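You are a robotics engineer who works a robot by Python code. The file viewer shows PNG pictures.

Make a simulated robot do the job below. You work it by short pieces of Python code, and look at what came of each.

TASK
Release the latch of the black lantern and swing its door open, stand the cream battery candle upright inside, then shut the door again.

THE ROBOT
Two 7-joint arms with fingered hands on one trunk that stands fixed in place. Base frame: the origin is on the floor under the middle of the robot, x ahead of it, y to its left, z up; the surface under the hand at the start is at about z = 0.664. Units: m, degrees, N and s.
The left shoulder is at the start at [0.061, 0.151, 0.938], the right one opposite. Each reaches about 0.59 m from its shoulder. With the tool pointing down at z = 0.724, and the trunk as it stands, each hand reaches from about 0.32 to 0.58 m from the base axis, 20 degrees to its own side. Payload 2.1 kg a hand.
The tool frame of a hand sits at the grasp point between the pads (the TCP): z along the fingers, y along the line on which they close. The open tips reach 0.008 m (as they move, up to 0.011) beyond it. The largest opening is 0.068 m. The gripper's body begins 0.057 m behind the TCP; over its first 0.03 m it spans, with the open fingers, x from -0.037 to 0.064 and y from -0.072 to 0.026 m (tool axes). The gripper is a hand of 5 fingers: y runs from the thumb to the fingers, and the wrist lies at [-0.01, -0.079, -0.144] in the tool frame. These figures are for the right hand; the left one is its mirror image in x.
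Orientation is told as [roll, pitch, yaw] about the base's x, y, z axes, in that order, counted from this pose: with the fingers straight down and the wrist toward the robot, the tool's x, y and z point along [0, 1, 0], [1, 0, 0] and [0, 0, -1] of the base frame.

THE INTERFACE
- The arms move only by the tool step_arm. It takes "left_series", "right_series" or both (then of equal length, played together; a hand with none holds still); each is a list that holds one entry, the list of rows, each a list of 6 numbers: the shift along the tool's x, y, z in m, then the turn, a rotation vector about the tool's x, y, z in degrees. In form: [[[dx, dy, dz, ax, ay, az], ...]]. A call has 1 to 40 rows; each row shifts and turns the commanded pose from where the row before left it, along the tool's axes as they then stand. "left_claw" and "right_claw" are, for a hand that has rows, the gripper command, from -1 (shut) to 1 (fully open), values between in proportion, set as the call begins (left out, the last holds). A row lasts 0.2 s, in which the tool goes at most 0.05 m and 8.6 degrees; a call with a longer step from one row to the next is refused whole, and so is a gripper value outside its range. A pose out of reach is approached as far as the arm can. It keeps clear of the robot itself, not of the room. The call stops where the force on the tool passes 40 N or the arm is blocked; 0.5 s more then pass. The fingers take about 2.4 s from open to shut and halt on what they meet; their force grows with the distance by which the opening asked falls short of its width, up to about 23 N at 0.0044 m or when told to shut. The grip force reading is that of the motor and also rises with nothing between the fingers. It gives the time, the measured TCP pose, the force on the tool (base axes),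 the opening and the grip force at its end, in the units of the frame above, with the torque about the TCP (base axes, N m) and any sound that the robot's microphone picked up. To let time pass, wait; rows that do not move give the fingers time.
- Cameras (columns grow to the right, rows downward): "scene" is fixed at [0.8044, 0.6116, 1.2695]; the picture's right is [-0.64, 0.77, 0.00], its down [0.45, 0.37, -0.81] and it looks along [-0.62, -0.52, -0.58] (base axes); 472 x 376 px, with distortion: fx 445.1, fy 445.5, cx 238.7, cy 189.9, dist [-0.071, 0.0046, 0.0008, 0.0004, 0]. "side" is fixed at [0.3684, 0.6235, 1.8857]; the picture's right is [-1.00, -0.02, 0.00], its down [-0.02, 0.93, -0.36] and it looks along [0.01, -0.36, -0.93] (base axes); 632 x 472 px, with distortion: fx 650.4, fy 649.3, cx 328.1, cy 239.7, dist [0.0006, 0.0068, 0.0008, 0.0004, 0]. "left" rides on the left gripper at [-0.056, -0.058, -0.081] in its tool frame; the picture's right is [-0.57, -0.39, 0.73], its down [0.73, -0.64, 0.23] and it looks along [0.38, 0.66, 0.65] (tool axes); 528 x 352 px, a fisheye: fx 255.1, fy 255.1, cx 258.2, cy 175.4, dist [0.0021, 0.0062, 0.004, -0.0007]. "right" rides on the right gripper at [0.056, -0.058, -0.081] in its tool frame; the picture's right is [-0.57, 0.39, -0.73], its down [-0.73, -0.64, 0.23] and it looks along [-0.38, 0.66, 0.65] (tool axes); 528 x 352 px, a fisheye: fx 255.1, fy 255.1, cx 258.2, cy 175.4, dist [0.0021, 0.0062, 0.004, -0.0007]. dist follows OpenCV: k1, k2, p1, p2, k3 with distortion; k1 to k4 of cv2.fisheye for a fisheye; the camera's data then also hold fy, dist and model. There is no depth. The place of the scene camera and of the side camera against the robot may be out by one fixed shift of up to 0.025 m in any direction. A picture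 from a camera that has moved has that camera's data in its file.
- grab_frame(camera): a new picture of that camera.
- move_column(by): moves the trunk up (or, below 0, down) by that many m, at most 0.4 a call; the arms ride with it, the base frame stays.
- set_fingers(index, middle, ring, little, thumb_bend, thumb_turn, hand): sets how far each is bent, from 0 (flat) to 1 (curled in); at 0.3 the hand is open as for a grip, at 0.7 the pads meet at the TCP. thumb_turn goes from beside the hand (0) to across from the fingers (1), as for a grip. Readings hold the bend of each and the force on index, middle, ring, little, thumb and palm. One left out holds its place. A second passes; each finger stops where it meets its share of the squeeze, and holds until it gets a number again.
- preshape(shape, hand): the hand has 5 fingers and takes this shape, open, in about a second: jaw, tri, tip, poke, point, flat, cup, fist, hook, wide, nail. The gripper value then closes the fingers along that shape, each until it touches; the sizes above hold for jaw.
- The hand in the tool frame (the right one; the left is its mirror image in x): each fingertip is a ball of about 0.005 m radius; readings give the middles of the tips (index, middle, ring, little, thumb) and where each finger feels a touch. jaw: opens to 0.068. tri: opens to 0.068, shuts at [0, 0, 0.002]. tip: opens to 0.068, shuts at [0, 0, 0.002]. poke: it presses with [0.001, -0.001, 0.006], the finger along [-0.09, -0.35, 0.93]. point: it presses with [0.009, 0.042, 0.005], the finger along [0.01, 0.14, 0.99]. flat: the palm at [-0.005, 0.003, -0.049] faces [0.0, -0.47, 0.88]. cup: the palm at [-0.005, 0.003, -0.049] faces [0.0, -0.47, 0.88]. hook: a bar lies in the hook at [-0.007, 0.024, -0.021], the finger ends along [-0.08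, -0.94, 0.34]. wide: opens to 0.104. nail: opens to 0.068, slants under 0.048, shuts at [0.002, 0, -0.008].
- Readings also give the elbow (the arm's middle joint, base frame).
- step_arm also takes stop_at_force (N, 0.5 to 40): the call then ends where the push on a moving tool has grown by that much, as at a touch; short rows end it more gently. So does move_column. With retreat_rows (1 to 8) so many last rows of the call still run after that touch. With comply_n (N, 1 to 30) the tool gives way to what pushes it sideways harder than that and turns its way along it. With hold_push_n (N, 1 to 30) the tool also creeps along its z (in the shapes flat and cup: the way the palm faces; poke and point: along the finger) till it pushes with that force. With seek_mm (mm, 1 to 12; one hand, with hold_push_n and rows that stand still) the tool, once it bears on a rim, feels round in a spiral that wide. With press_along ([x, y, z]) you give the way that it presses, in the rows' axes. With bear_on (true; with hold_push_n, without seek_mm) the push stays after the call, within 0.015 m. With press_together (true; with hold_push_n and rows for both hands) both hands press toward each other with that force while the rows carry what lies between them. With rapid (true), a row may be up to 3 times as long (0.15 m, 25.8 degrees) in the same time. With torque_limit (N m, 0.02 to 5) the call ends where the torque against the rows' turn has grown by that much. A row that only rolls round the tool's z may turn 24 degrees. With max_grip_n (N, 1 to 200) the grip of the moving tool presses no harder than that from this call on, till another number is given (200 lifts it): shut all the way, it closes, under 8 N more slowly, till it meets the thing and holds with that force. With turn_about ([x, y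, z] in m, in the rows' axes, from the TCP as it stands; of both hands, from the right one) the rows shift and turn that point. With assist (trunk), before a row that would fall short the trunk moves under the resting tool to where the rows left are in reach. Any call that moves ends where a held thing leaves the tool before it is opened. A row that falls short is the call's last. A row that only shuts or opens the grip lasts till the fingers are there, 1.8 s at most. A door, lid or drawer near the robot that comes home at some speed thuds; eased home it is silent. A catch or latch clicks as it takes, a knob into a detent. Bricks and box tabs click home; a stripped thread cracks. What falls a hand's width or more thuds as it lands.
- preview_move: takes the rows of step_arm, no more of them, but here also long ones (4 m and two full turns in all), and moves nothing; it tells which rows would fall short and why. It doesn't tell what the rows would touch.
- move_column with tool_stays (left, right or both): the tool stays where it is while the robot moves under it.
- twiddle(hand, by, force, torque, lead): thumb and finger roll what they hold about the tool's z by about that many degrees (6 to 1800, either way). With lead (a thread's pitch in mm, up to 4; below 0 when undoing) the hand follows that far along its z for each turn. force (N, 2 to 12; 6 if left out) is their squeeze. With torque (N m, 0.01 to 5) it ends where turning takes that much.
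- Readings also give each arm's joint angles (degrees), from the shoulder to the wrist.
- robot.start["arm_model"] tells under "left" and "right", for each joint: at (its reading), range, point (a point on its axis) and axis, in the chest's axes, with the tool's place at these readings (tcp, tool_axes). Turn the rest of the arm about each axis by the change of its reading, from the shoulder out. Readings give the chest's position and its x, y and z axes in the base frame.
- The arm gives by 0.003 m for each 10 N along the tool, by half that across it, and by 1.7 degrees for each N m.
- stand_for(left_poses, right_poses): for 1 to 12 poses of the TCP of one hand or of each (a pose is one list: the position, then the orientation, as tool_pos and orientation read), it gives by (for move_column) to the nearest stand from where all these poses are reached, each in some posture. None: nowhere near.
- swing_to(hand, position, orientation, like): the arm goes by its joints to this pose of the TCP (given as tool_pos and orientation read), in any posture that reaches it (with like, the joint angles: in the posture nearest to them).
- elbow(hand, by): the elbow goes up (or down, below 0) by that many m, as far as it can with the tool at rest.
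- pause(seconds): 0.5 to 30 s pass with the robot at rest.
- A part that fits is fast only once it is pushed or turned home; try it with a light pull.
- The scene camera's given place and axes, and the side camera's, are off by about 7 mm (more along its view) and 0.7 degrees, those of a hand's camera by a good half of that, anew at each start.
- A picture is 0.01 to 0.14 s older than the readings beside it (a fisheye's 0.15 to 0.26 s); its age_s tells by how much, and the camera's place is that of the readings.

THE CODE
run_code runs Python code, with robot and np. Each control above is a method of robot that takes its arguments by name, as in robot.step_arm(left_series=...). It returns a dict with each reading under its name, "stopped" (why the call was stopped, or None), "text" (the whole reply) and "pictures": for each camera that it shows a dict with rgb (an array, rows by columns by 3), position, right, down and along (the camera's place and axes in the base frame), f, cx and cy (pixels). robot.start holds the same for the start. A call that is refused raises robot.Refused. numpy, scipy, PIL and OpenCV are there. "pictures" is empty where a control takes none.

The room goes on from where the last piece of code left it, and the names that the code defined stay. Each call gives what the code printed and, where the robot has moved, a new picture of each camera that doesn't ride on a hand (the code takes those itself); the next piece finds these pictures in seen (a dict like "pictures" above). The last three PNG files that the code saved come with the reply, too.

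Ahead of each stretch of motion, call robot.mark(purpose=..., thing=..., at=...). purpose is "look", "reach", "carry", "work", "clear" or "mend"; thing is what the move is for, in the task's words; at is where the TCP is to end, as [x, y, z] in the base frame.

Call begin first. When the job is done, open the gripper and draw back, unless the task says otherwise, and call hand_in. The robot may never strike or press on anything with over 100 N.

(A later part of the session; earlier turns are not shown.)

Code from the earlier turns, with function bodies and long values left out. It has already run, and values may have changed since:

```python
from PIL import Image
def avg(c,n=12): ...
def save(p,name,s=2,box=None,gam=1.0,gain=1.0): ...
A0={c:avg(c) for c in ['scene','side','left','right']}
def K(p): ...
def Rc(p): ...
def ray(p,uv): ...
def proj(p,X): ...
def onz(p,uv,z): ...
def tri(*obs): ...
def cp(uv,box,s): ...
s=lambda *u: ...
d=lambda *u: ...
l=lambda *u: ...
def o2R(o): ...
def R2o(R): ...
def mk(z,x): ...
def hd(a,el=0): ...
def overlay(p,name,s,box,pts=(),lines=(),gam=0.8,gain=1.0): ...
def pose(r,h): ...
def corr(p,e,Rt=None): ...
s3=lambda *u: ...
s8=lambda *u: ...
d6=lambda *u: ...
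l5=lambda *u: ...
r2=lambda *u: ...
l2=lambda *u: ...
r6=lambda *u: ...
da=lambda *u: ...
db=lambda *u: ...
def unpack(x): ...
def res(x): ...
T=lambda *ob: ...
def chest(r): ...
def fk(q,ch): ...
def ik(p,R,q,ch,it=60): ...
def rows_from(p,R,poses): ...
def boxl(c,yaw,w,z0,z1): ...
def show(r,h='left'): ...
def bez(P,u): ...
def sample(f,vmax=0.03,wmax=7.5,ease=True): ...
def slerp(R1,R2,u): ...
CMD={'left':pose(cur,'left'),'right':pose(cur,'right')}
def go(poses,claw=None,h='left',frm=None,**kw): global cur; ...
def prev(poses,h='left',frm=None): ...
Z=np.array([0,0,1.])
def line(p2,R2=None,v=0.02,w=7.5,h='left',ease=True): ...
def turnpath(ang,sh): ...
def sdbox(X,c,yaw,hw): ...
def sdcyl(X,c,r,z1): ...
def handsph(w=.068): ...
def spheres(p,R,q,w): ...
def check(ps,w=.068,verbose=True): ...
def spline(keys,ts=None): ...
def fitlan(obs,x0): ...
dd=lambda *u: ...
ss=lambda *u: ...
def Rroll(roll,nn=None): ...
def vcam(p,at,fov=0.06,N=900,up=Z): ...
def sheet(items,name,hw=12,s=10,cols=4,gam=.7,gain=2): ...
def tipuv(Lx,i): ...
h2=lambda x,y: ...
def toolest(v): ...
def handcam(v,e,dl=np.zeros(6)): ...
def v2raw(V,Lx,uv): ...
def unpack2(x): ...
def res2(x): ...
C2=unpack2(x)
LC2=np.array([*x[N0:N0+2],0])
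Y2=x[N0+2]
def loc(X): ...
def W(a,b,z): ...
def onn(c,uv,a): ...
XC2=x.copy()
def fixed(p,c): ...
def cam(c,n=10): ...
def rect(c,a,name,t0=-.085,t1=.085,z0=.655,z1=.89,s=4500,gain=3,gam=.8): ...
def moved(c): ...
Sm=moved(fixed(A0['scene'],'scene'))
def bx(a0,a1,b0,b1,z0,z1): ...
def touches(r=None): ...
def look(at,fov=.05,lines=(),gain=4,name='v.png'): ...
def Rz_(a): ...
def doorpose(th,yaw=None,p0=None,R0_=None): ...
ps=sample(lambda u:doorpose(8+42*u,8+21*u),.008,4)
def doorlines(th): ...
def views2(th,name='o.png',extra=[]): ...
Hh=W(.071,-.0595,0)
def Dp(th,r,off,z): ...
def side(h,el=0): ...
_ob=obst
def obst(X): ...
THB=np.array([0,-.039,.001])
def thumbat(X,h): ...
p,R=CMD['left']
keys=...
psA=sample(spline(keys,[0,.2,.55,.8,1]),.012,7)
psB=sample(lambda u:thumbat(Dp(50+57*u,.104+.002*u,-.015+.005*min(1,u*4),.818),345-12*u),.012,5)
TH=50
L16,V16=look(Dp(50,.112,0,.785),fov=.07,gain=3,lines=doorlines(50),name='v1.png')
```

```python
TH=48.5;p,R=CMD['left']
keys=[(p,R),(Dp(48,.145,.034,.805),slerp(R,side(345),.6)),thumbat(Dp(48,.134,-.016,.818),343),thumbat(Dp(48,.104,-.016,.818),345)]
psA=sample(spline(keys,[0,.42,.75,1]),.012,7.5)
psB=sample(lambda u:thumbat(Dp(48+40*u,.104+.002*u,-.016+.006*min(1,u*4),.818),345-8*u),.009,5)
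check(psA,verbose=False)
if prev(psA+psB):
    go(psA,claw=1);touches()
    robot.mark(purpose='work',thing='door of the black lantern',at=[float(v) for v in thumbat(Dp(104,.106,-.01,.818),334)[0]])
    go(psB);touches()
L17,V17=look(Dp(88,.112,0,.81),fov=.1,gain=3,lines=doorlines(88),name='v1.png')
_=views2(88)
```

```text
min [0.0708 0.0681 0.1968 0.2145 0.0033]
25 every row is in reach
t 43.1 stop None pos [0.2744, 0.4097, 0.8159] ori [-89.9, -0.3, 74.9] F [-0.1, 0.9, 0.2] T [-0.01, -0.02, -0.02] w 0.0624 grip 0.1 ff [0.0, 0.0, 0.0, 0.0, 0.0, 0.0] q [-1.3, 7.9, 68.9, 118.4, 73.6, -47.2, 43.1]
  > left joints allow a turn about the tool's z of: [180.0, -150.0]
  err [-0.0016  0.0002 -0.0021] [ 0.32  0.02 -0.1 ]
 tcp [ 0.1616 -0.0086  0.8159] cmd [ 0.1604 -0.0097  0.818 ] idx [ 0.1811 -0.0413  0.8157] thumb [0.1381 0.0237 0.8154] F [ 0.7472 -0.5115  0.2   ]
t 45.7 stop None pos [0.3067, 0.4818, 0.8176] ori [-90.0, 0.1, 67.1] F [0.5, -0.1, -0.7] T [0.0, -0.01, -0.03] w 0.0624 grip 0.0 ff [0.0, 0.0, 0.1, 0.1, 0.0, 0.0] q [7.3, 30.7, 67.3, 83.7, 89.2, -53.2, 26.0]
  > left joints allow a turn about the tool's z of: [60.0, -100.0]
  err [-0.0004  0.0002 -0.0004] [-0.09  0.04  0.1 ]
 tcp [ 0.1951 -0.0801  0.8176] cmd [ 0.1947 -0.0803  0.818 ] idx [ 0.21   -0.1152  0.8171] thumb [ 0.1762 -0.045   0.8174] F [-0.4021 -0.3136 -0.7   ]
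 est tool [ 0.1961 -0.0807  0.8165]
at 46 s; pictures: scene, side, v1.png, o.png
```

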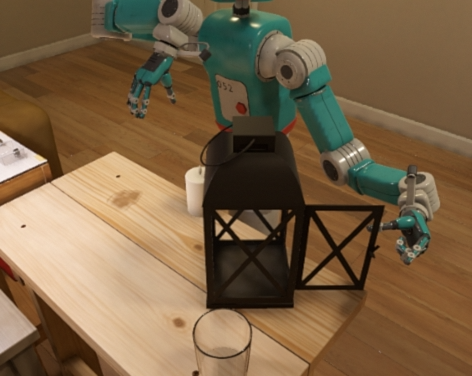

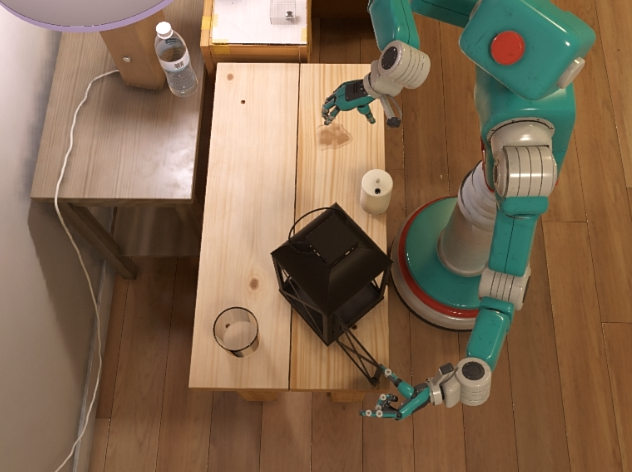

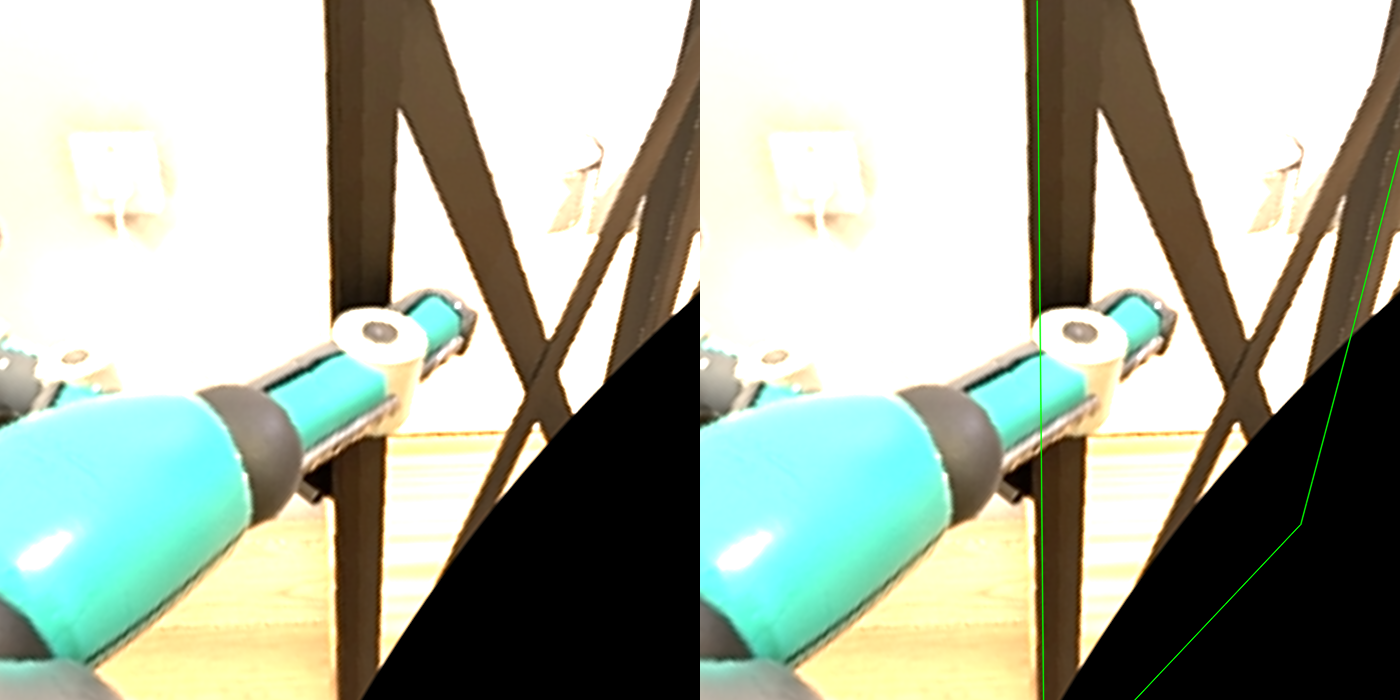

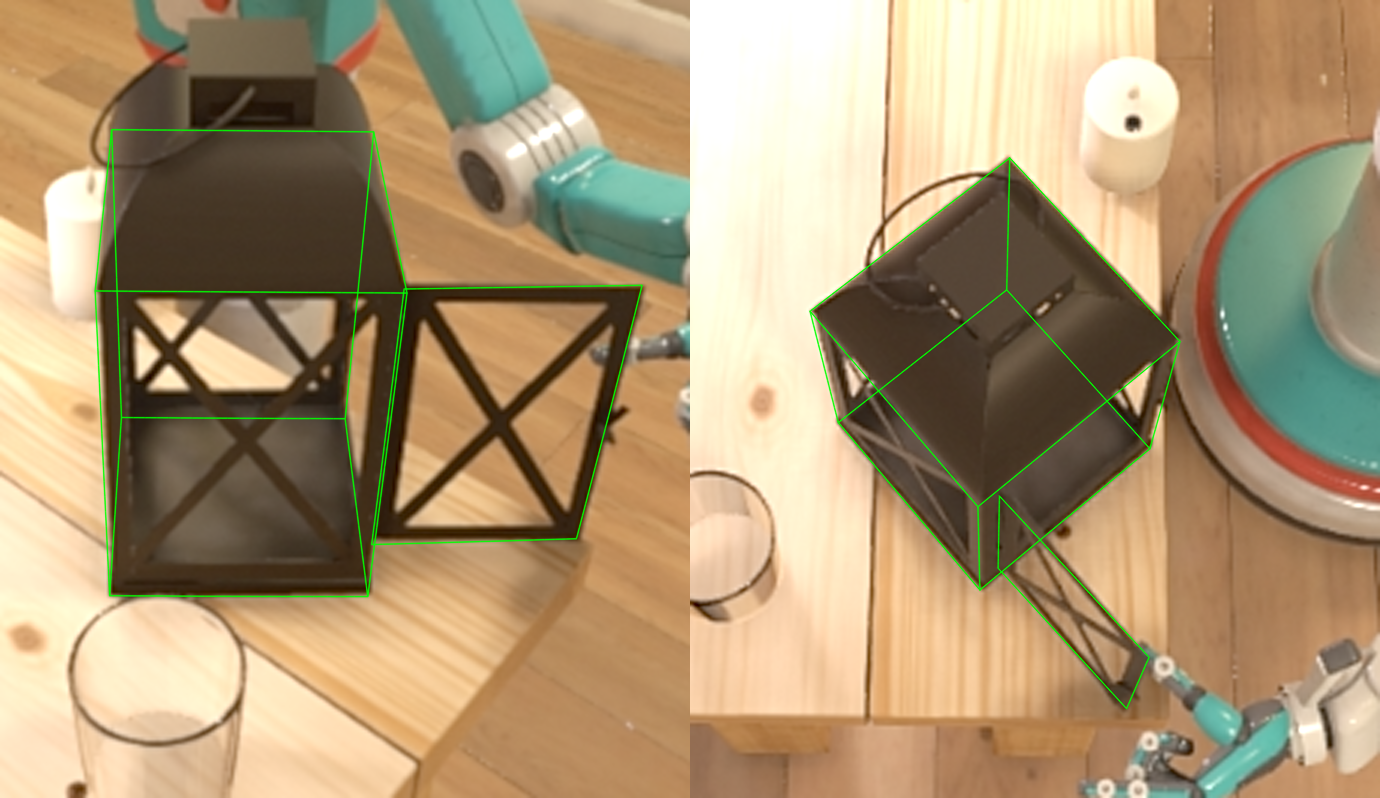

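```python
ps=sample(lambda u:thumbat(Dp(88+12*u,.106+.002*u,-.01,.818),337-3*u),.005,5)
go(ps,stop_at_force=2.5);touches();TH=100
_=views2(100)
for y in (372,412):print(loc(onn(Sm,cp((520,y),(205,200),8),-.068)))
Rr=corr(A0['right'],XC2[21:27]);Sf=fixed(A0['scene'],'scene');Df=fixed(A0['side'],'side')
ct=tri((Sf,cp((201,121),(175,160),8)),(Df,cp((739-480,181),(345,160),8)),(Rr,cp((725-480,720-480),(10,200),5)));print(ct)
CAND=ct[0][:2]
def cyl(c,r,z0,z1):
    pts=[np.r_[c[:2],0]+r*hd(a) for a in range(0,360,20)];return [(pts[i]+Z*z,pts[i-1]+Z*z) for i in range(18) for z in(z0,z1)]
V=vcam(L16,W(.0,0,.69),.25,900);overlay(V,'v.png',1,(0,0,900,900),lines=boxl(LC2,Y2,.068,.673,.689),gain=2.5)
overlay(C2['0'],'l.png',6,(432,0,528,100),lines=cyl(CAND,.0297,.664,.7495));
```

```text
t 47.2 stop None pos [0.3225, 0.4985, 0.8162] ori [-90.1, 0.0, 64.1] F [-0.2, 0.7, -0.7] T [-0.02, 0.05, -0.03] w 0.0624 grip 0.0 ff [0.1, 0.0, 0.0, 0.1, 0.0, 0.0] q [13.3, 37.7, 64.5, 69.8, 92.9, -56.2, 18.3]
  > left joints allow a turn about the tool's z of: [40.0, -80.0]
  err [-0.002   0.001  -0.0018] [-0.04 -0.09  0.1 ]
 tcp [ 0.1975 -0.103   0.8162] cmd [ 0.1954 -0.1038  0.818 ] idx [ 0.2105 -0.1388  0.8158] thumb [ 0.1804 -0.0669  0.8159] F [ 0.6609 -0.3052 -0.7   ]
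[-0.068   0.0223  0.6882]
[-0.068   0.023   0.6756]
(array([0.2867, 0.0808, 0.7493]), array([0.    , 0.0003, 0.0003]))
at 47 s; pictures: scene, side, o.png, v.png, l.png
```

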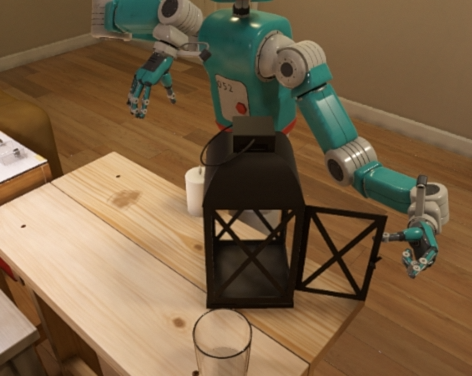

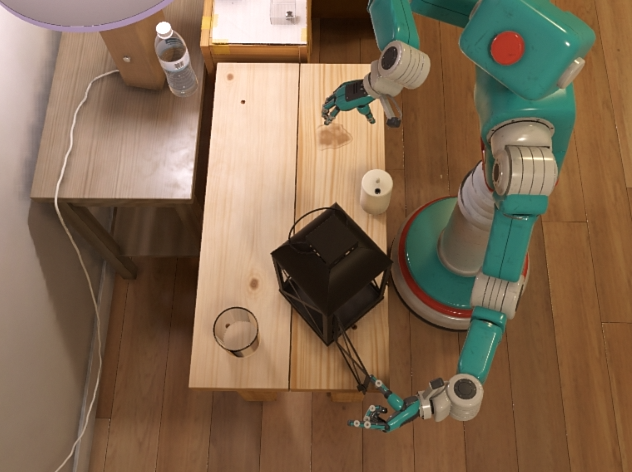

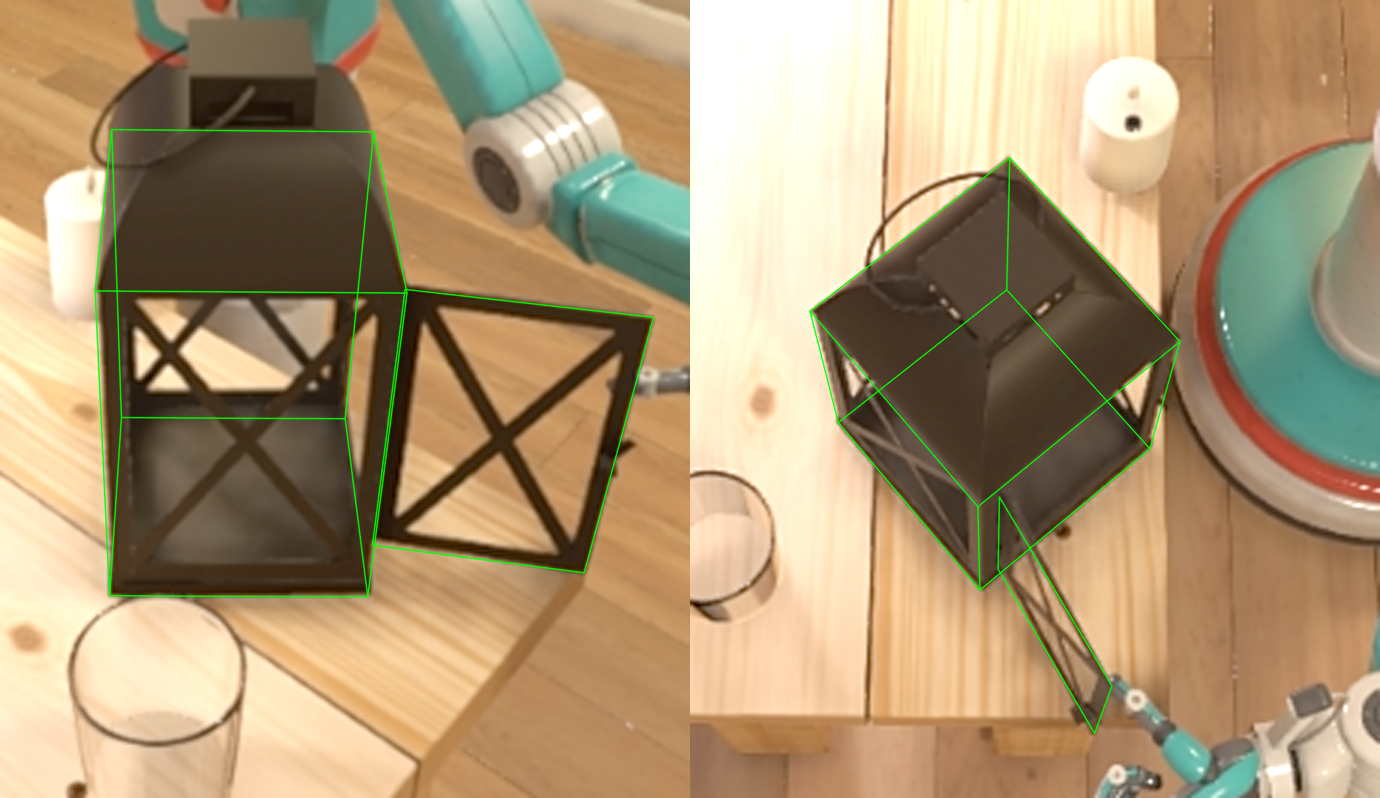

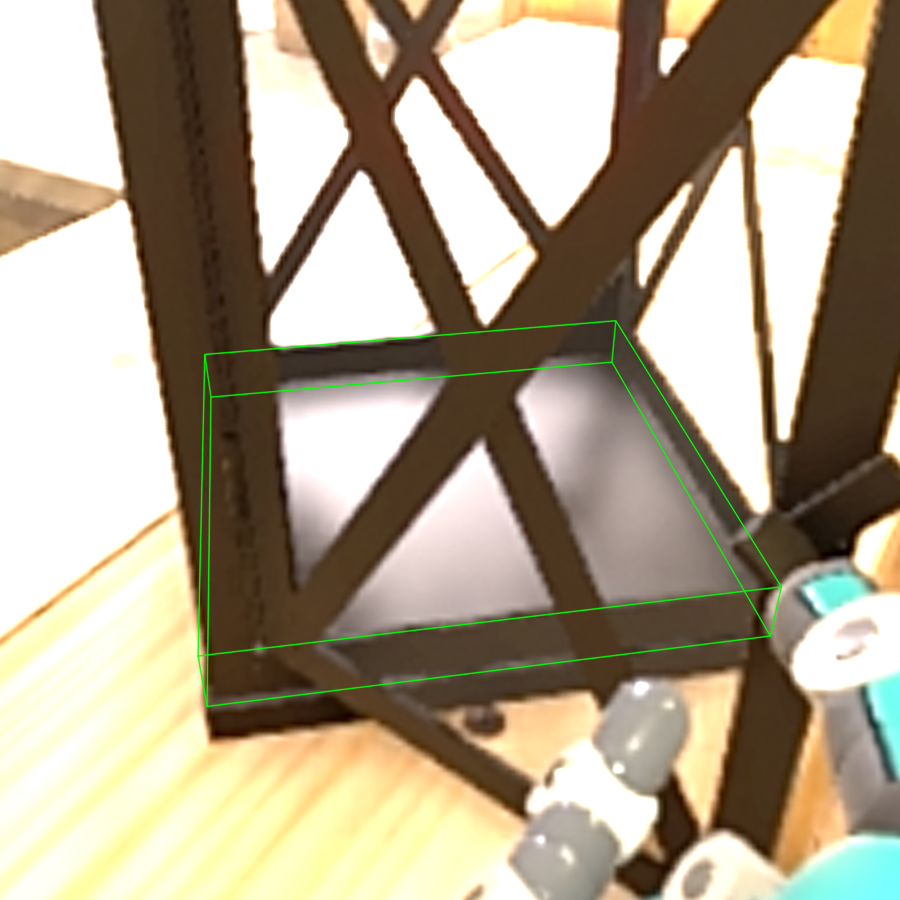

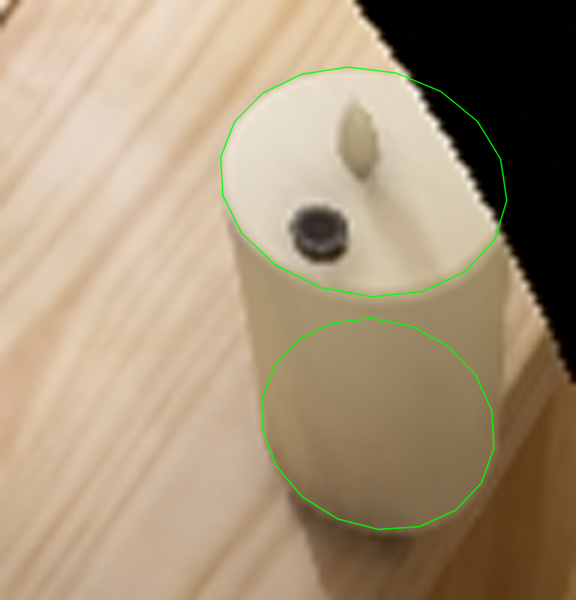

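```python
HG=295;ZG=.727;DEP=.003
GC=np.r_[CAND,ZG]+DEP*hd(HG);PRE=GC-.045*hd(HG)
p,R=CMD['left']
keys=[(p,R),(np.array([.272,.487,.813]),side(329)),(np.array([.215,.40,.785]),side(314)),(np.array([.200,.28,.748]),side(298)),(PRE,side(HG))]
psC=sample(spline(keys,[0,.13,.37,.64,1]),.035,7.5)
check(psC+[(GC,side(HG))]);prev(psC+[(GC,side(HG))])
for hh in (Y2+180,Y2+175,Y2+170,Y2+165):
    for a in (0,.008):
        print(hh,a);check([(W(a,0,.738)+DEP*hd(hh),side(hh))])
```

```text
[0.3075 0.4961 0.8169] [ 11.  38.  67.  70.  95. -60.  18.] 0.0 {'door': (0.014, 4)}
[0.2747 0.4883 0.8135] [  5.  36.  73.  72.  99. -67.  17.] 0.0 {'door': (0.033, 1)}
[0.2488 0.4678 0.8066] [  1.  32.  77.  76. 102. -73.  16.] 0.0 {'door': (0.033, 1)}
[0.2312 0.4402 0.7979] [ -3.  28.  79.  81. 105. -78.  16.] 0.0 {'door': (0.044, 0)}
[0.2185 0.4101 0.7883] [ -5.  23.  80.  86. 108. -82.  15.] 0.0 {}
[0.2086 0.3792 0.7781] [ -8.  18.  79.  91. 111. -85.  14.] 0.0 {}
[0.2015 0.3476 0.7676] [-10.  13.  77.  95. 113. -88.  12.] 0.0 {}
[0.1982 0.3153 0.7575] [-12.   8.  73. 100. 114. -89.  10.] 0.0 {'lantern': (0.047, 0)}
[0.1997 0.2825 0.7486] [-14.   3.  69. 105. 113. -89.   8.] 0.0 {'lantern': (0.033, 0)}
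[0.2066 0.2499 0.7417] [-15.  -3.  64. 111. 111. -86.   6.] 0.0 {'lantern': (0.033, 7), 'table': (0.051, 3)}
[0.2177 0.2182 0.7367] [-17.  -8.  58. 116. 108. -82.   4.] 0.0 {'lantern': (0.037, 7), 'table': (0.042, 3)}
[0.2317 0.1874 0.733 ] [-18. -12.  51. 120. 104. -77.   3.] 0.0 {'lantern': (0.046, 7), 'table': (0.032, 9)}
[0.2474 0.1573 0.7301] [-20. -14.  42. 123. 100. -70.   1.] 0.0 {'lantern': (0.054, 7), 'table': (0.027, 9), 'candle': (0.055, 0)}
[0.2623 0.1307 0.7279] [-22. -14.  32. 125.  97. -62.  -0.] 0.0 {'table': (0.024, 11), 'candle': (0.029, 0)}
[0.269  0.1189 0.727 ] [-23. -12.  27. 125.  96. -56.  -1.] 0.0 {'table': (0.023, 11), 'candle': (0.019, 0)}
[0.288  0.0781 0.727 ] [-23. -12.  14. 125.  89. -46.  -1.] 0.0 {'table': (0.023, 11), 'candle': (0.003, 5)}
min [0.0332 0.023  0.0031 0.2262 0.0143]
16 every row is in reach
310.73523733648074 0
[0.3753 0.2794 0.738 ] [ 10.   7.  45.  95.  89. -57.  11.] 0.0 {'lantern': (-0.004, 13), 'table': (0.025, 14), 'door': (0.029, 10)}
min [-0.0039  0.0252  0.1459  0.102   0.0286]
310.73523733648074 0.008
[0.37   0.2854 0.738 ] [  9.   7.  46.  95.  90. -58.  11.] 0.0 {'lantern': (0.001, 15), 'table': (0.026, 14), 'door': (0.024, 10)}
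min [0.001  0.0264 0.15   0.1041 0.0245]
305.73523733648074 0
[0.3751 0.2792 0.738 ] [ 11.  10.  44.  91.  92. -62.   9.] 0.0 {'lantern': (0.002, 15), 'table': (0.024, 22), 'door': (0.027, 10)}
min [0.0015 0.0242 0.1474 0.1019 0.0266]
305.73523733648074 0.008
[0.3698 0.2853 0.738 ] [ 11.  11.  46.  90.  93. -63.   9.] 0.0 {'lantern': (0.007, 15), 'table': (0.025, 14), 'door': (0.022, 10)}
min [0.0067 0.0253 0.1516 0.1038 0.0219]
300.73523733648074 0
[0.3748 0.2791 0.738 ] [ 13.  13.  44.  86.  95. -66.   8.] 0.0 {'lantern': (0.009, 15), 'table': (0.021, 22), 'door': (0.025, 12)}
min [0.0087 0.0211 0.1492 0.101  0.025 ]
300.73523733648074 0.008
[0.3696 0.2851 0.738 ] [ 12.  14.  45.  85.  96. -67.   7.] 0.0 {'lantern': (0.01, 12), 'table': (0.024, 22), 'door': (0.02, 10)}
min [0.0104 0.0236 0.1535 0.1039 0.02  ]
295.73523733648074 0
[0.3746 0.2789 0.738 ] [ 15.  17.  43.  81.  97. -71.   6.] 0.0 {'lantern': (0.01, 12), 'table': (0.018, 22), 'door': (0.019, 12)}
min [0.01   0.0182 0.1513 0.0991 0.0191]
295.73523733648074 0.008
[0.3694 0.285  0.738 ] [ 15.  17.  44.  80.  98. -72.   5.] 0.0 {'lantern': (0.01, 12), 'table': (0.02, 22), 'door': (0.019, 12)}
min [0.0104 0.0202 0.1557 0.1018 0.019 ]
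at 47 s; pictures: scene, side
```

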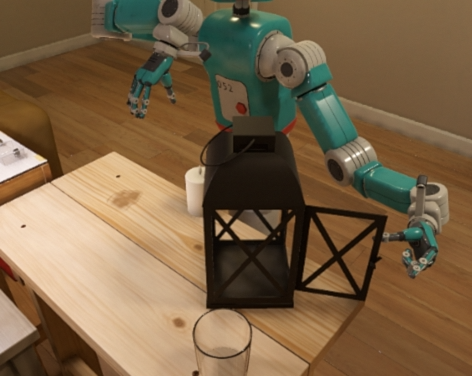

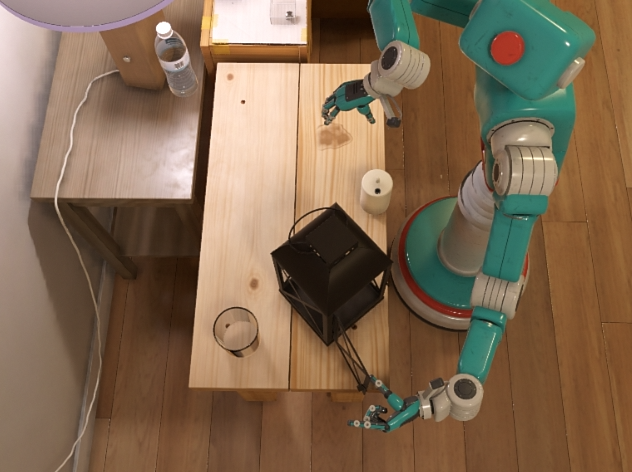

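```python
HG=290
GC=np.r_[CAND,ZG]+DEP*hd(HG);PRE=GC-.05*hd(HG)
keys=[(p,R),(np.array([.272,.487,.813]),side(329)),(np.array([.215,.40,.785]),side(313)),(np.array([.203,.28,.748]),side(294)),(PRE,side(HG))]
psC=sample(spline(keys,[0,.13,.37,.64,1]),.033,7.5)
check(psC,verbose=False)
if prev(psC+[(GC,side(HG))]):
    robot.mark(purpose='reach',thing='cream battery candle',at=[float(v) for v in GC])
    go(psC)
    cur=robot.preshape(shape='wide',hand='left');show(cur);print(cur['left_fingertips'],cur['chest position'],cur['left_elbow'])
    L18=cam('left')
    overlay(L18,'l.png',2,(0,0,528,352),lines=cyl(CAND,.0297,.664,.7495))
```

```text
min [0.0267 0.023  0.0228 0.2253 0.013 ]
17 every row is in reach
t 50.8 stop None pos [0.2702, 0.1262, 0.7266] ori [-90.2, 0.1, 20.3] F [0.3, -0.3, 0.6] T [0.0, 0.01, -0.01] w 0.0623 grip 0.0 ff [0.1, 0.0, 0.1, 0.1, 0.0, 0.0] q [-23.0, -2.6, 24.7, 121.6, 101.7, -55.1, -0.4]
  > left joints allow a turn about the tool's z of: [170.0, -200.0]
  err [-0.0005  0.0012 -0.0004] [-0.22  0.02  0.3 ]
t 51.7 stop None pos [0.2701, 0.1263, 0.7265] ori [-90.2, 0.1, 20.2] F [-0.2, 0.1, -0.2] T [-0.03, -0.02, -0.02] w 0.101 grip 0.0 ff [0.0, 0.0, 0.1, 0.1, 0.1, 0.0] q [-23.0, -2.7, 24.8, 121.6, 101.7, -55.3, -0.4]
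[[-0.0042, 0.0554, -0.0095], [0.007, 0.0526, -0.007], [0.0199, 0.0501, -0.007], [0.0307, 0.0457, -0.0188], [0.0001, -0.0554, -0.0099]] [0.0443, 0.0003, 0.9414] [-0.0405, 0.1526, 0.7401]
at 52 s; pictures: scene, side, l.png
```

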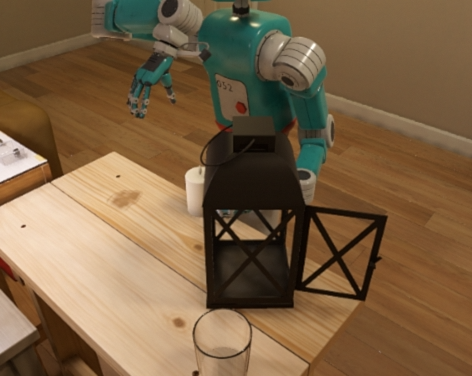

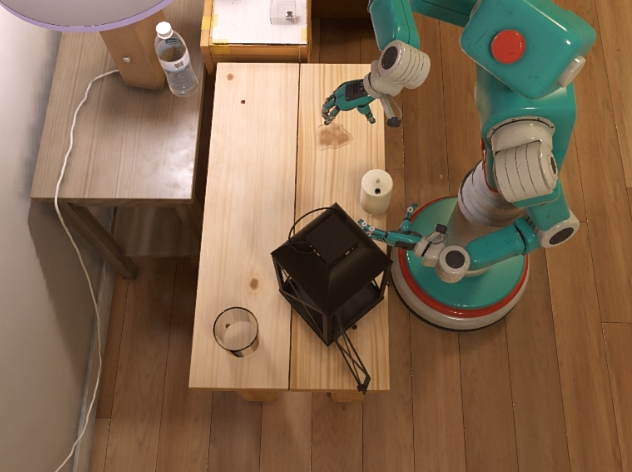

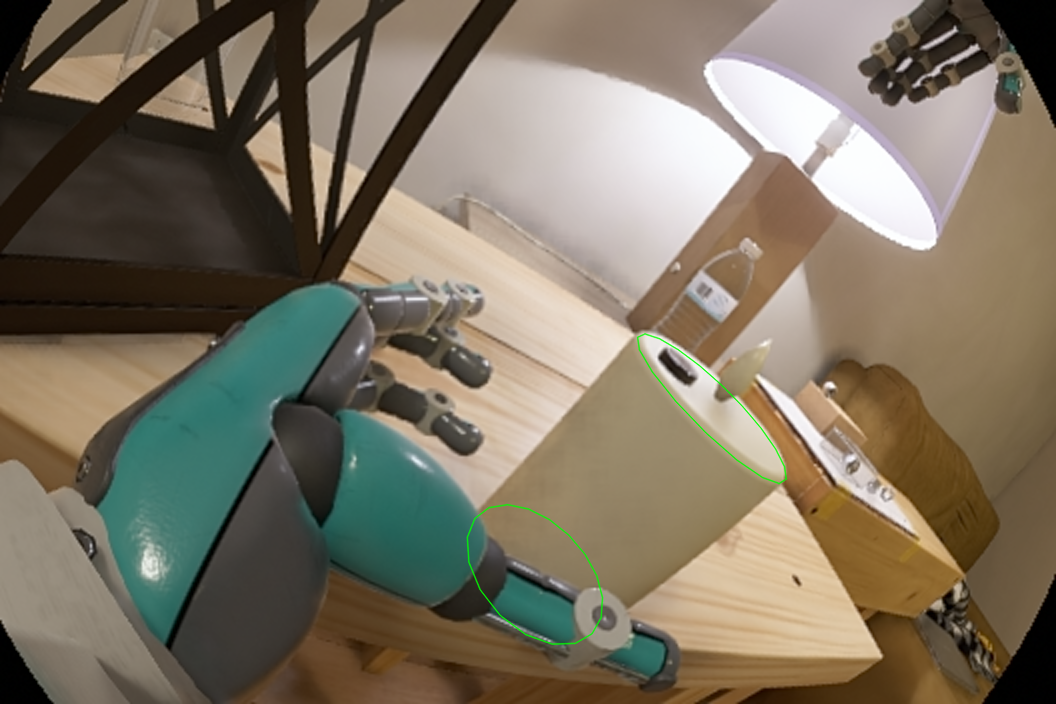

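```python
GC=np.r_[CAND,.725]+.004*hd(HG)
go(line(GC,v=.014),claw=.55);print(cur['left_fingertips'])
L19=cam('left');Dx=cam('side')
overlay(L19,'l.png',2,(0,0,528,352),lines=cyl(CAND,.0297,.664,.7495))
overlay(Dx,'d.png',7,(335,160,455,260),lines=cyl(CAND,.0297,.725,.7495));
```

```text
t 53.2 stop None pos [0.2873, 0.0774, 0.7237] ori [-90.1, 0.1, 20.0] F [-0.6, -0.1, 0.2] T [-0.03, 0.01, 0.01] w 0.08 grip 0.1 ff [0.1, 0.0, 0.1, 0.0, 0.0, 0.1] q [-23.3, 4.0, 6.9, 122.4, 98.8, -36.6, -1.9]
  > left joints allow a turn about the tool's z of: [180.0, 0.0]
  err [-0.0008  0.0004 -0.0013] [-0.13  0.06  0.  ]
[[-0.0038, 0.0428, -0.0005], [0.007, 0.0451, 0.0002], [0.0184, 0.0451, -0.0035], [0.028, 0.042, -0.0164], [-0.0001, -0.0441, -0.0016]]
at 53 s; pictures: scene, side, l.png, d.png
```

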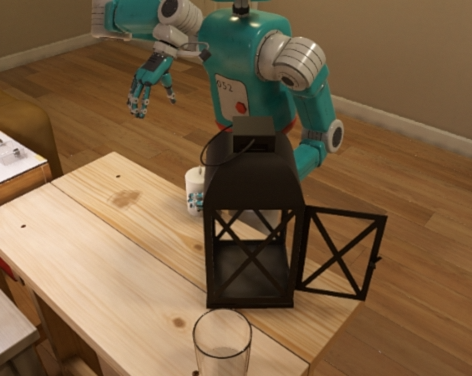

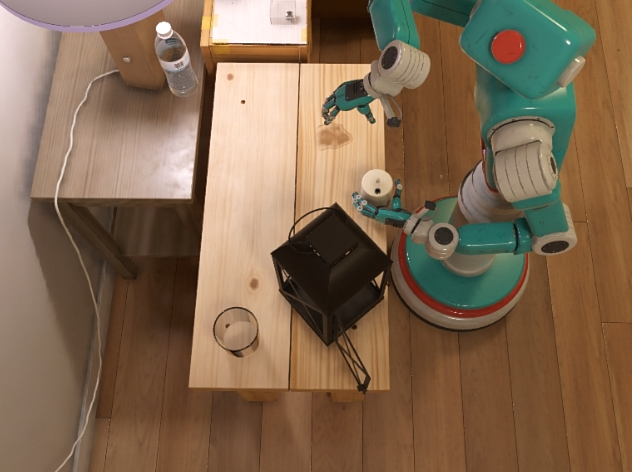

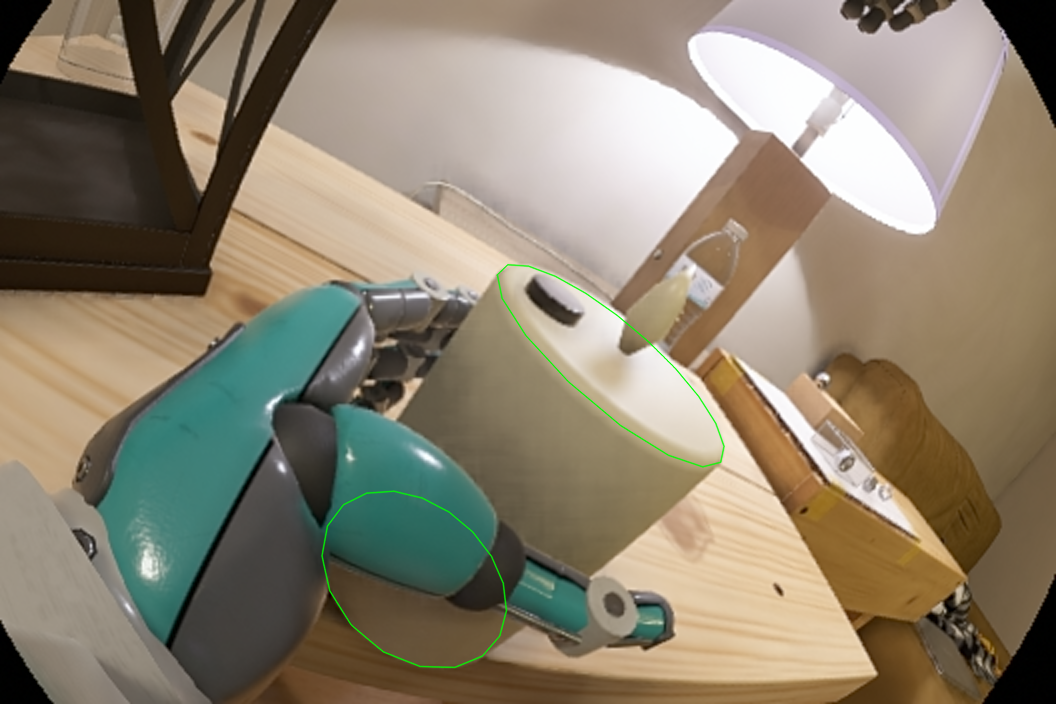

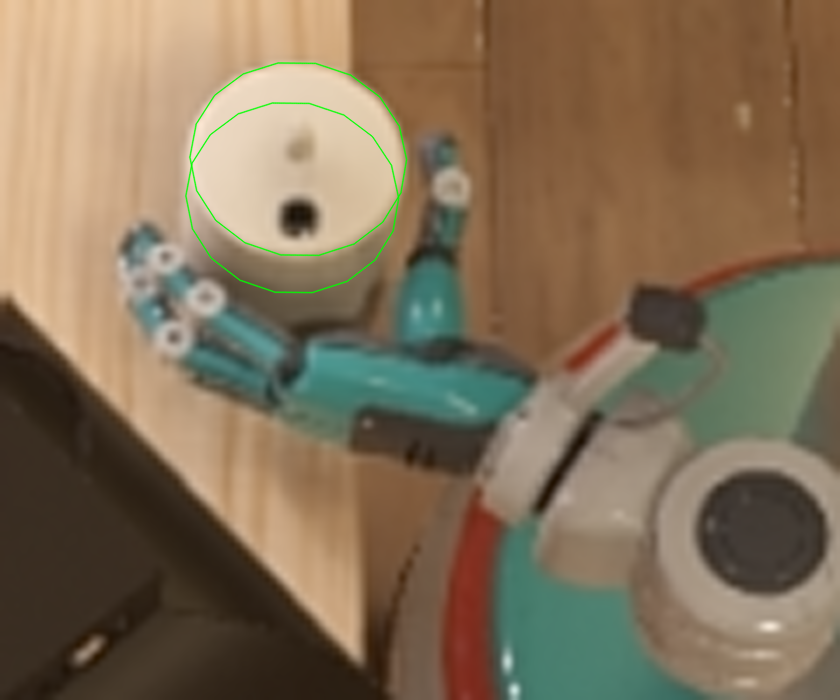

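```python
go([CMD['left']],claw=-1,max_grip_n=12);print(cur['left_fingertips'])
L20=cam('left')
overlay(L20,'l1.png',2,(0,0,528,352),lines=cyl(CAND,.0297,.664,.7495))
if cur['left_width']>.05 and cur['left_finger forces'][4]>4:
    robot.mark(purpose='carry',thing='cream battery candle',at=[float(v) for v in W(.003,0,.736)])
    go(line(GC+Z*.012,v=.005))
    L21=cam('left')
    overlay(L21,'l.png',2,(0,0,528,352),lines=cyl(CAND,.0297,.676,.7615))
```

```text
t 55.3 stop None pos [0.2879, 0.0775, 0.7235] ori [-90.1, 0.0, 20.0] F [0.4, -0.3, -0.3] T [0.02, -0.04, 0.03] w 0.0524 grip 12.0 ff [7.0, 3.5, 2.3, 2.1, 14.8, 0.0] q [-23.3, 4.0, 6.9, 122.5, 98.6, -36.5, -1.7]
  > left_mean force: [0.11, 0.05, 0.25]
  > left_touch: [[-0.0047, 0.0259, 0.0012], [0.0076, 0.0257, 0.0018], [0.0178, 0.0262, 0.0005], [0.0285, 0.0216, -0.0166], [-0.0011, -0.0325, -0.0024]]
  > right_mean force: [-0.06, -0.16, 0.24]
  > left joints allow a turn about the tool's z of: [180.0, 0.0]
  err [-0.0002  0.0005 -0.0015] [-0.09 -0.03 -0.  ]
[[-0.0037, 0.028, 0.0025], [0.0071, 0.0295, 0.0033], [0.0183, 0.0291, 0.0001], [0.0277, 0.0292, -0.009], [-0.0006, -0.0361, 0.0018]]
t 56.4 stop None pos [0.2872, 0.0773, 0.7357] ori [-90.1, 0.1, 20.0] F [-0.6, 0.4, -1.2] T [0.0, 0.02, -0.03] w 0.052 grip 11.7 ff [7.2, 3.3, 2.4, 2.3, 15.2, 0.0] q [-24.5, 12.4, 2.2, 126.0, 100.4, -27.4, 1.2]
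  > left_touch: [[-0.0036, 0.026, 0.0022], [0.0068, 0.0245, 0.0022], [0.0187, 0.026, -0.0006], [0.0292, 0.0214, -0.0152], [-0.0002, -0.0344, -0.0029]]
  > left joints allow a turn about the tool's z of: [180.0, 0.0]
  err [-0.0009  0.0003 -0.0013] [-0.13  0.06  0.  ]
at 56 s; pictures: scene, side, l1.png, l.png
```

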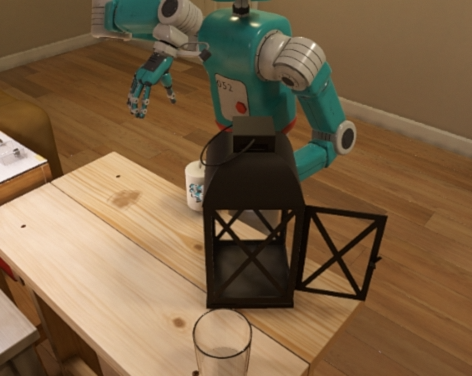

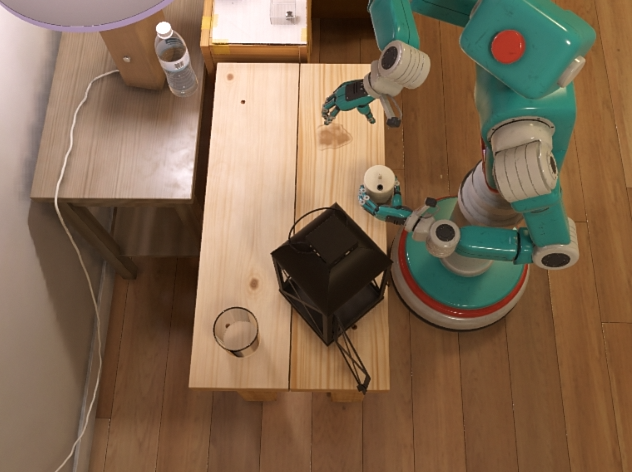

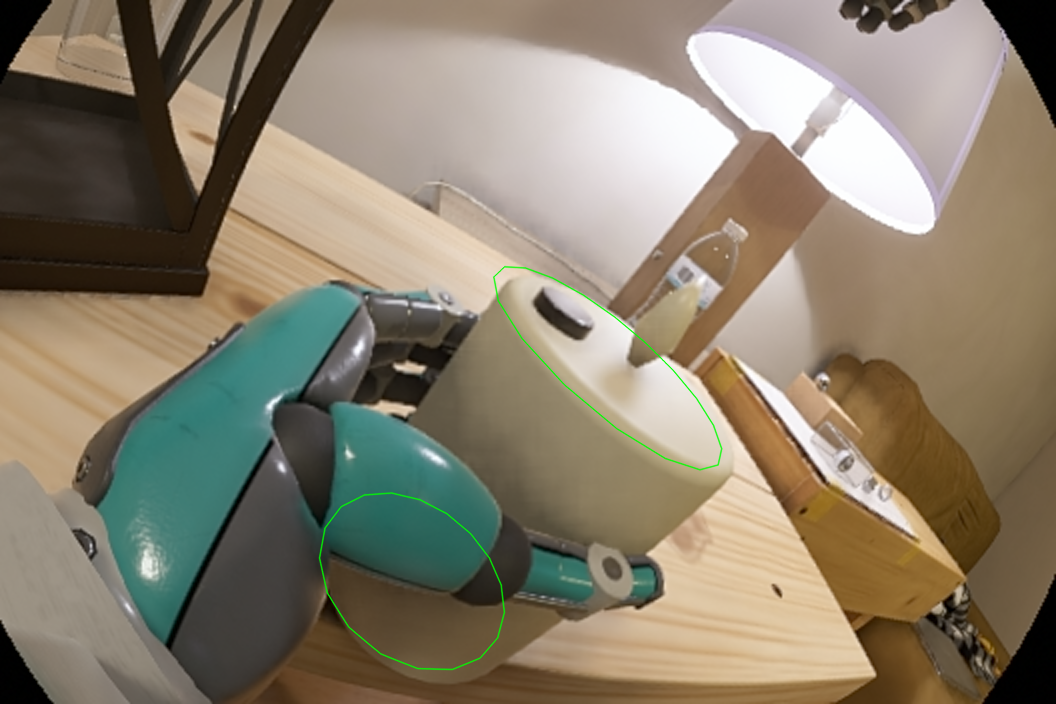

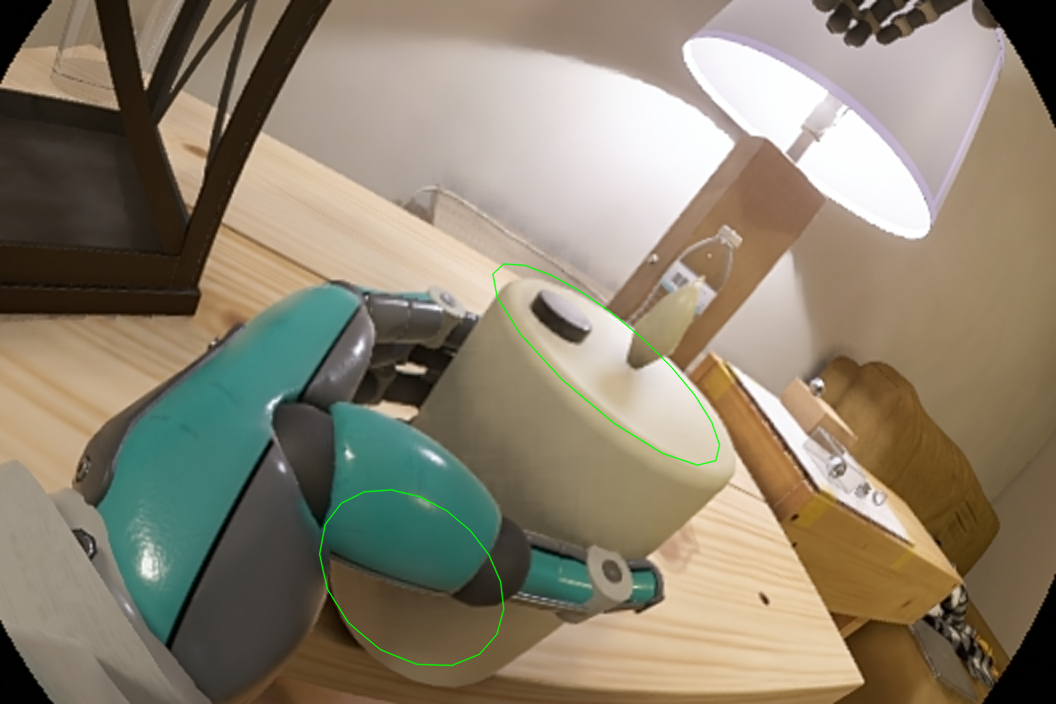

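```python
_hs=handsph;HOLD=True
def handsph(w=.068):
    a=_hs(w)
    return np.r_[a,[[x,-.004,-.004,.031] for x in(-.02,.005,.03)]] if HOLD else a
HI=Y2+171
def candat(X,h=HI): R=side(h);return X-R@np.array([0,-.004,-.004]),R
p,R=CMD['left']
keys=[(p,R),(np.array([.245,.14,.758]),side(290)),(np.array([.208,.27,.766]),side(296)),(np.array([.228,.355,.766]),side(304)),candat(W(.135,.012,.765),305),candat(W(.108,.003,.765),305)]
psD=sample(spline(keys,[0,.2,.5,.73,.9,1]),.026,6)
psE=sample(spline([keys[-1],candat(W(.05,.002,.765),303),candat(W(.012,.002,.762)),candat(W(.004,.002,.752)),candat(W(.004,.002,.741))],[0,.42,.74,.88,1]),.012,5)
check(psD+psE+[candat(W(.004,.002,.735))],w=.058)
if prev(psD+psE):
    go(psD)
    L22=cam('left');pt,Rt=L22['tool'];cc=pt+Rt@[0,-.004,-.004];cl=cyl(cc,.0297,cc[2]-.061,cc[2]+.0245)
    overlay(L22,'l.png',2,(0,0,528,352),lines=cl+bx(.069,.0691,-.059,.059,.689,.869)+doorlines(100))
    _=views2(100,extra=cl)
```

```text
[0.2808 0.0863 0.7409] [-26.  13.   5. 127. 103. -29.   2.] 0.0 {'table': (0.016, 19), 'candle': (-0.047, 18)}
[0.2665 0.1054 0.7483] [-30.  14.  11. 129. 108. -33.  -0.] 0.0 {'table': (0.023, 19), 'candle': (-0.024, 17)}
[0.2532 0.1255 0.7546] [-34.  13.  18. 130. 113. -38.  -1.] 0.0 {'table': (0.032, 19), 'candle': (-0.0, 18)}
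[0.2415 0.147  0.7593] [-36.  12.  25. 130. 118. -44.  -2.] 0.0 {'table': (0.04, 19), 'candle': (0.024, 18)}
[0.2316 0.1697 0.7623] [-37.  11.  32. 128. 122. -50.  -2.] 0.0 {'lantern': (0.06, 7), 'table': (0.047, 19), 'candle': (0.048, 18)}
[0.2234 0.1931 0.7642] [-37.  10.  39. 125. 125. -55.  -2.] 0.0 {'lantern': (0.051, 7), 'table': (0.053, 19)}
[0.2167 0.2171 0.7652] [-35.  10.  44. 121. 127. -60.  -1.] 0.0 {'lantern': (0.04, 7), 'table': (0.058, 19)}
[0.2116 0.2415 0.7658] [-33.  11.  50. 116. 128. -65.   0.] 0.0 {'lantern': (0.031, 7)}
[0.2083 0.2663 0.766 ] [-31.  12.  54. 111. 128. -69.   1.] 0.0 {'lantern': (0.029, 7)}
[0.2072 0.2912 0.7661] [-28.  14.  58. 105. 128. -72.   2.] 0.0 {'lantern': (0.027, 0)}
[0.2094 0.316  0.7662] [-25.  16.  61. 100. 127. -74.   3.] 0.0 {'lantern': (0.039, 17)}
[0.2171 0.3396 0.7662] [-21.  20.  62.  94. 126. -75.   4.] 0.0 {'lantern': (0.042, 17), 'table': (0.058, 19)}
[0.2324 0.3591 0.7659] [-16.  24.  62.  88. 123. -75.   4.] 0.0 {'lantern': (0.045, 17), 'table': (0.05, 19)}
[0.2537 0.3718 0.7655] [-11.  27.  60.  82. 121. -74.   4.] 0.0 {'lantern': (0.046, 17), 'table': (0.042, 19), 'door': (0.054, 7)}
[0.2781 0.3757 0.765 ] [ -6.  29.  57.  79. 118. -73.   4.] 0.0 {'lantern': (0.046, 17), 'table': (0.04, 19), 'door': (0.031, 7)}
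[0.2984 0.3669 0.765 ] [ -2.  29.  54.  80. 115. -70.   6.] 0.0 {'lantern': (0.035, 19), 'table': (0.04, 19), 'door': (0.018, 7)}
[0.3061 0.3605 0.765 ] [ -1.  28.  53.  81. 113. -69.   7.] 0.0 {'lantern': (0.028, 19), 'table': (0.04, 19), 'door': (0.014, 7)}
[0.3099 0.3564 0.7649] [ -0.  27.  53.  82. 112. -69.   7.] 0.0 {'lantern': (0.024, 19), 'table': (0.04, 19), 'door': (0.013, 7)}
[0.3173 0.348  0.7646] [  1.  26.  51.  84. 111. -67.   8.] 0.0 {'lantern': (0.018, 19), 'table': (0.04, 19), 'door': (0.011, 7)}
[0.3248 0.3397 0.7645] [  2.  25.  50.  85. 109. -66.   9.] 0.0 {'lantern': (0.015, 19), 'table': (0.039, 19), 'door': (0.009, 7)}
[0.3322 0.3313 0.7645] [  3.  24.  48.  87. 107. -65.  10.] 0.0 {'lantern': (0.012, 7), 'table': (0.039, 19), 'door': (0.006, 7)}
[0.3396 0.3229 0.7647] [  4.  23.  47.  88. 106. -64.  11.] 0.0 {'lantern': (0.009, 7), 'table': (0.04, 19), 'door': (0.005, 7)}
[0.347  0.3144 0.7652] [  5.  22.  45.  89. 104. -63.  12.] 0.0 {'lantern': (0.009, 7), 'table': (0.04, 19), 'door': (0.011, 9)}
[0.3543 0.3059 0.7657] [  6.  21.  44.  90. 103. -62.  13.] 0.0 {'lantern': (0.013, 7), 'table': (0.041, 19), 'door': (0.013, 10)}
[0.3615 0.2974 0.7655] [  7.  21.  42.  90. 101. -61.  13.] 0.0 {'lantern': (0.016, 10), 'table': (0.04, 19), 'door': (0.013, 10)}
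[0.3686 0.2892 0.7627] [  8.  20.  41.  90. 100. -60.  13.] 0.0 {'lantern': (0.016, 10), 'table': (0.038, 19), 'door': (0.017, 10)}
[0.3738 0.2831 0.7552] [  9.  18.  39.  89. 100. -60.  11.] 0.0 {'lantern': (0.013, 15), 'table': (0.03, 19), 'door': (0.022, 10)}
[0.375  0.2817 0.7455] [ 10.  17.  39.  87. 100. -60.   8.] 0.0 {'lantern': (0.011, 15), 'table': (0.02, 19), 'door': (0.023, 10)}
[0.3747 0.2821 0.741 ] [ 10.  17.  40.  85. 100. -61.   7.] 0.0 {'lantern': (0.007, 19), 'table': (0.016, 19), 'door': (0.023, 10)}
[0.3747 0.2821 0.735 ] [ 10.  17.  40.  84. 100. -61.   5.] 0.0 {'lantern': (0.001, 19), 'table': (0.01, 19), 'door': (0.023, 10)}
min [ 0.001   0.01   -0.0474  0.1028  0.0055]
29 every row is in reach
t 60.2 stop None pos [0.3048, 0.3608, 0.7635] ori [-90.2, 0.2, 34.9] F [0.4, -0.3, -1.2] T [-0.01, 0.0, -0.03] w 0.0519 grip 11.6 ff [6.5, 3.6, 2.2, 1.3, 13.8, 0.0] q [-16.2, 38.0, 41.6, 83.1, 137.7, -54.6, -4.1]
  > left_touch: [[-0.0032, 0.0248, 0.002], [0.0062, 0.0255, 0.0021], [0.0181, 0.0266, -0.0003], [0.0285, 0.022, -0.0161], [0.0007, -0.0339, -0.0035]]
  > left joints allow a turn about the tool's z of: [60.0, -110.0]
  err [-0.0013  0.0003 -0.0015] [-0.28  0.05 -0.1 ]
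at 60 s; pictures: scene, side, l.png, o.png
```

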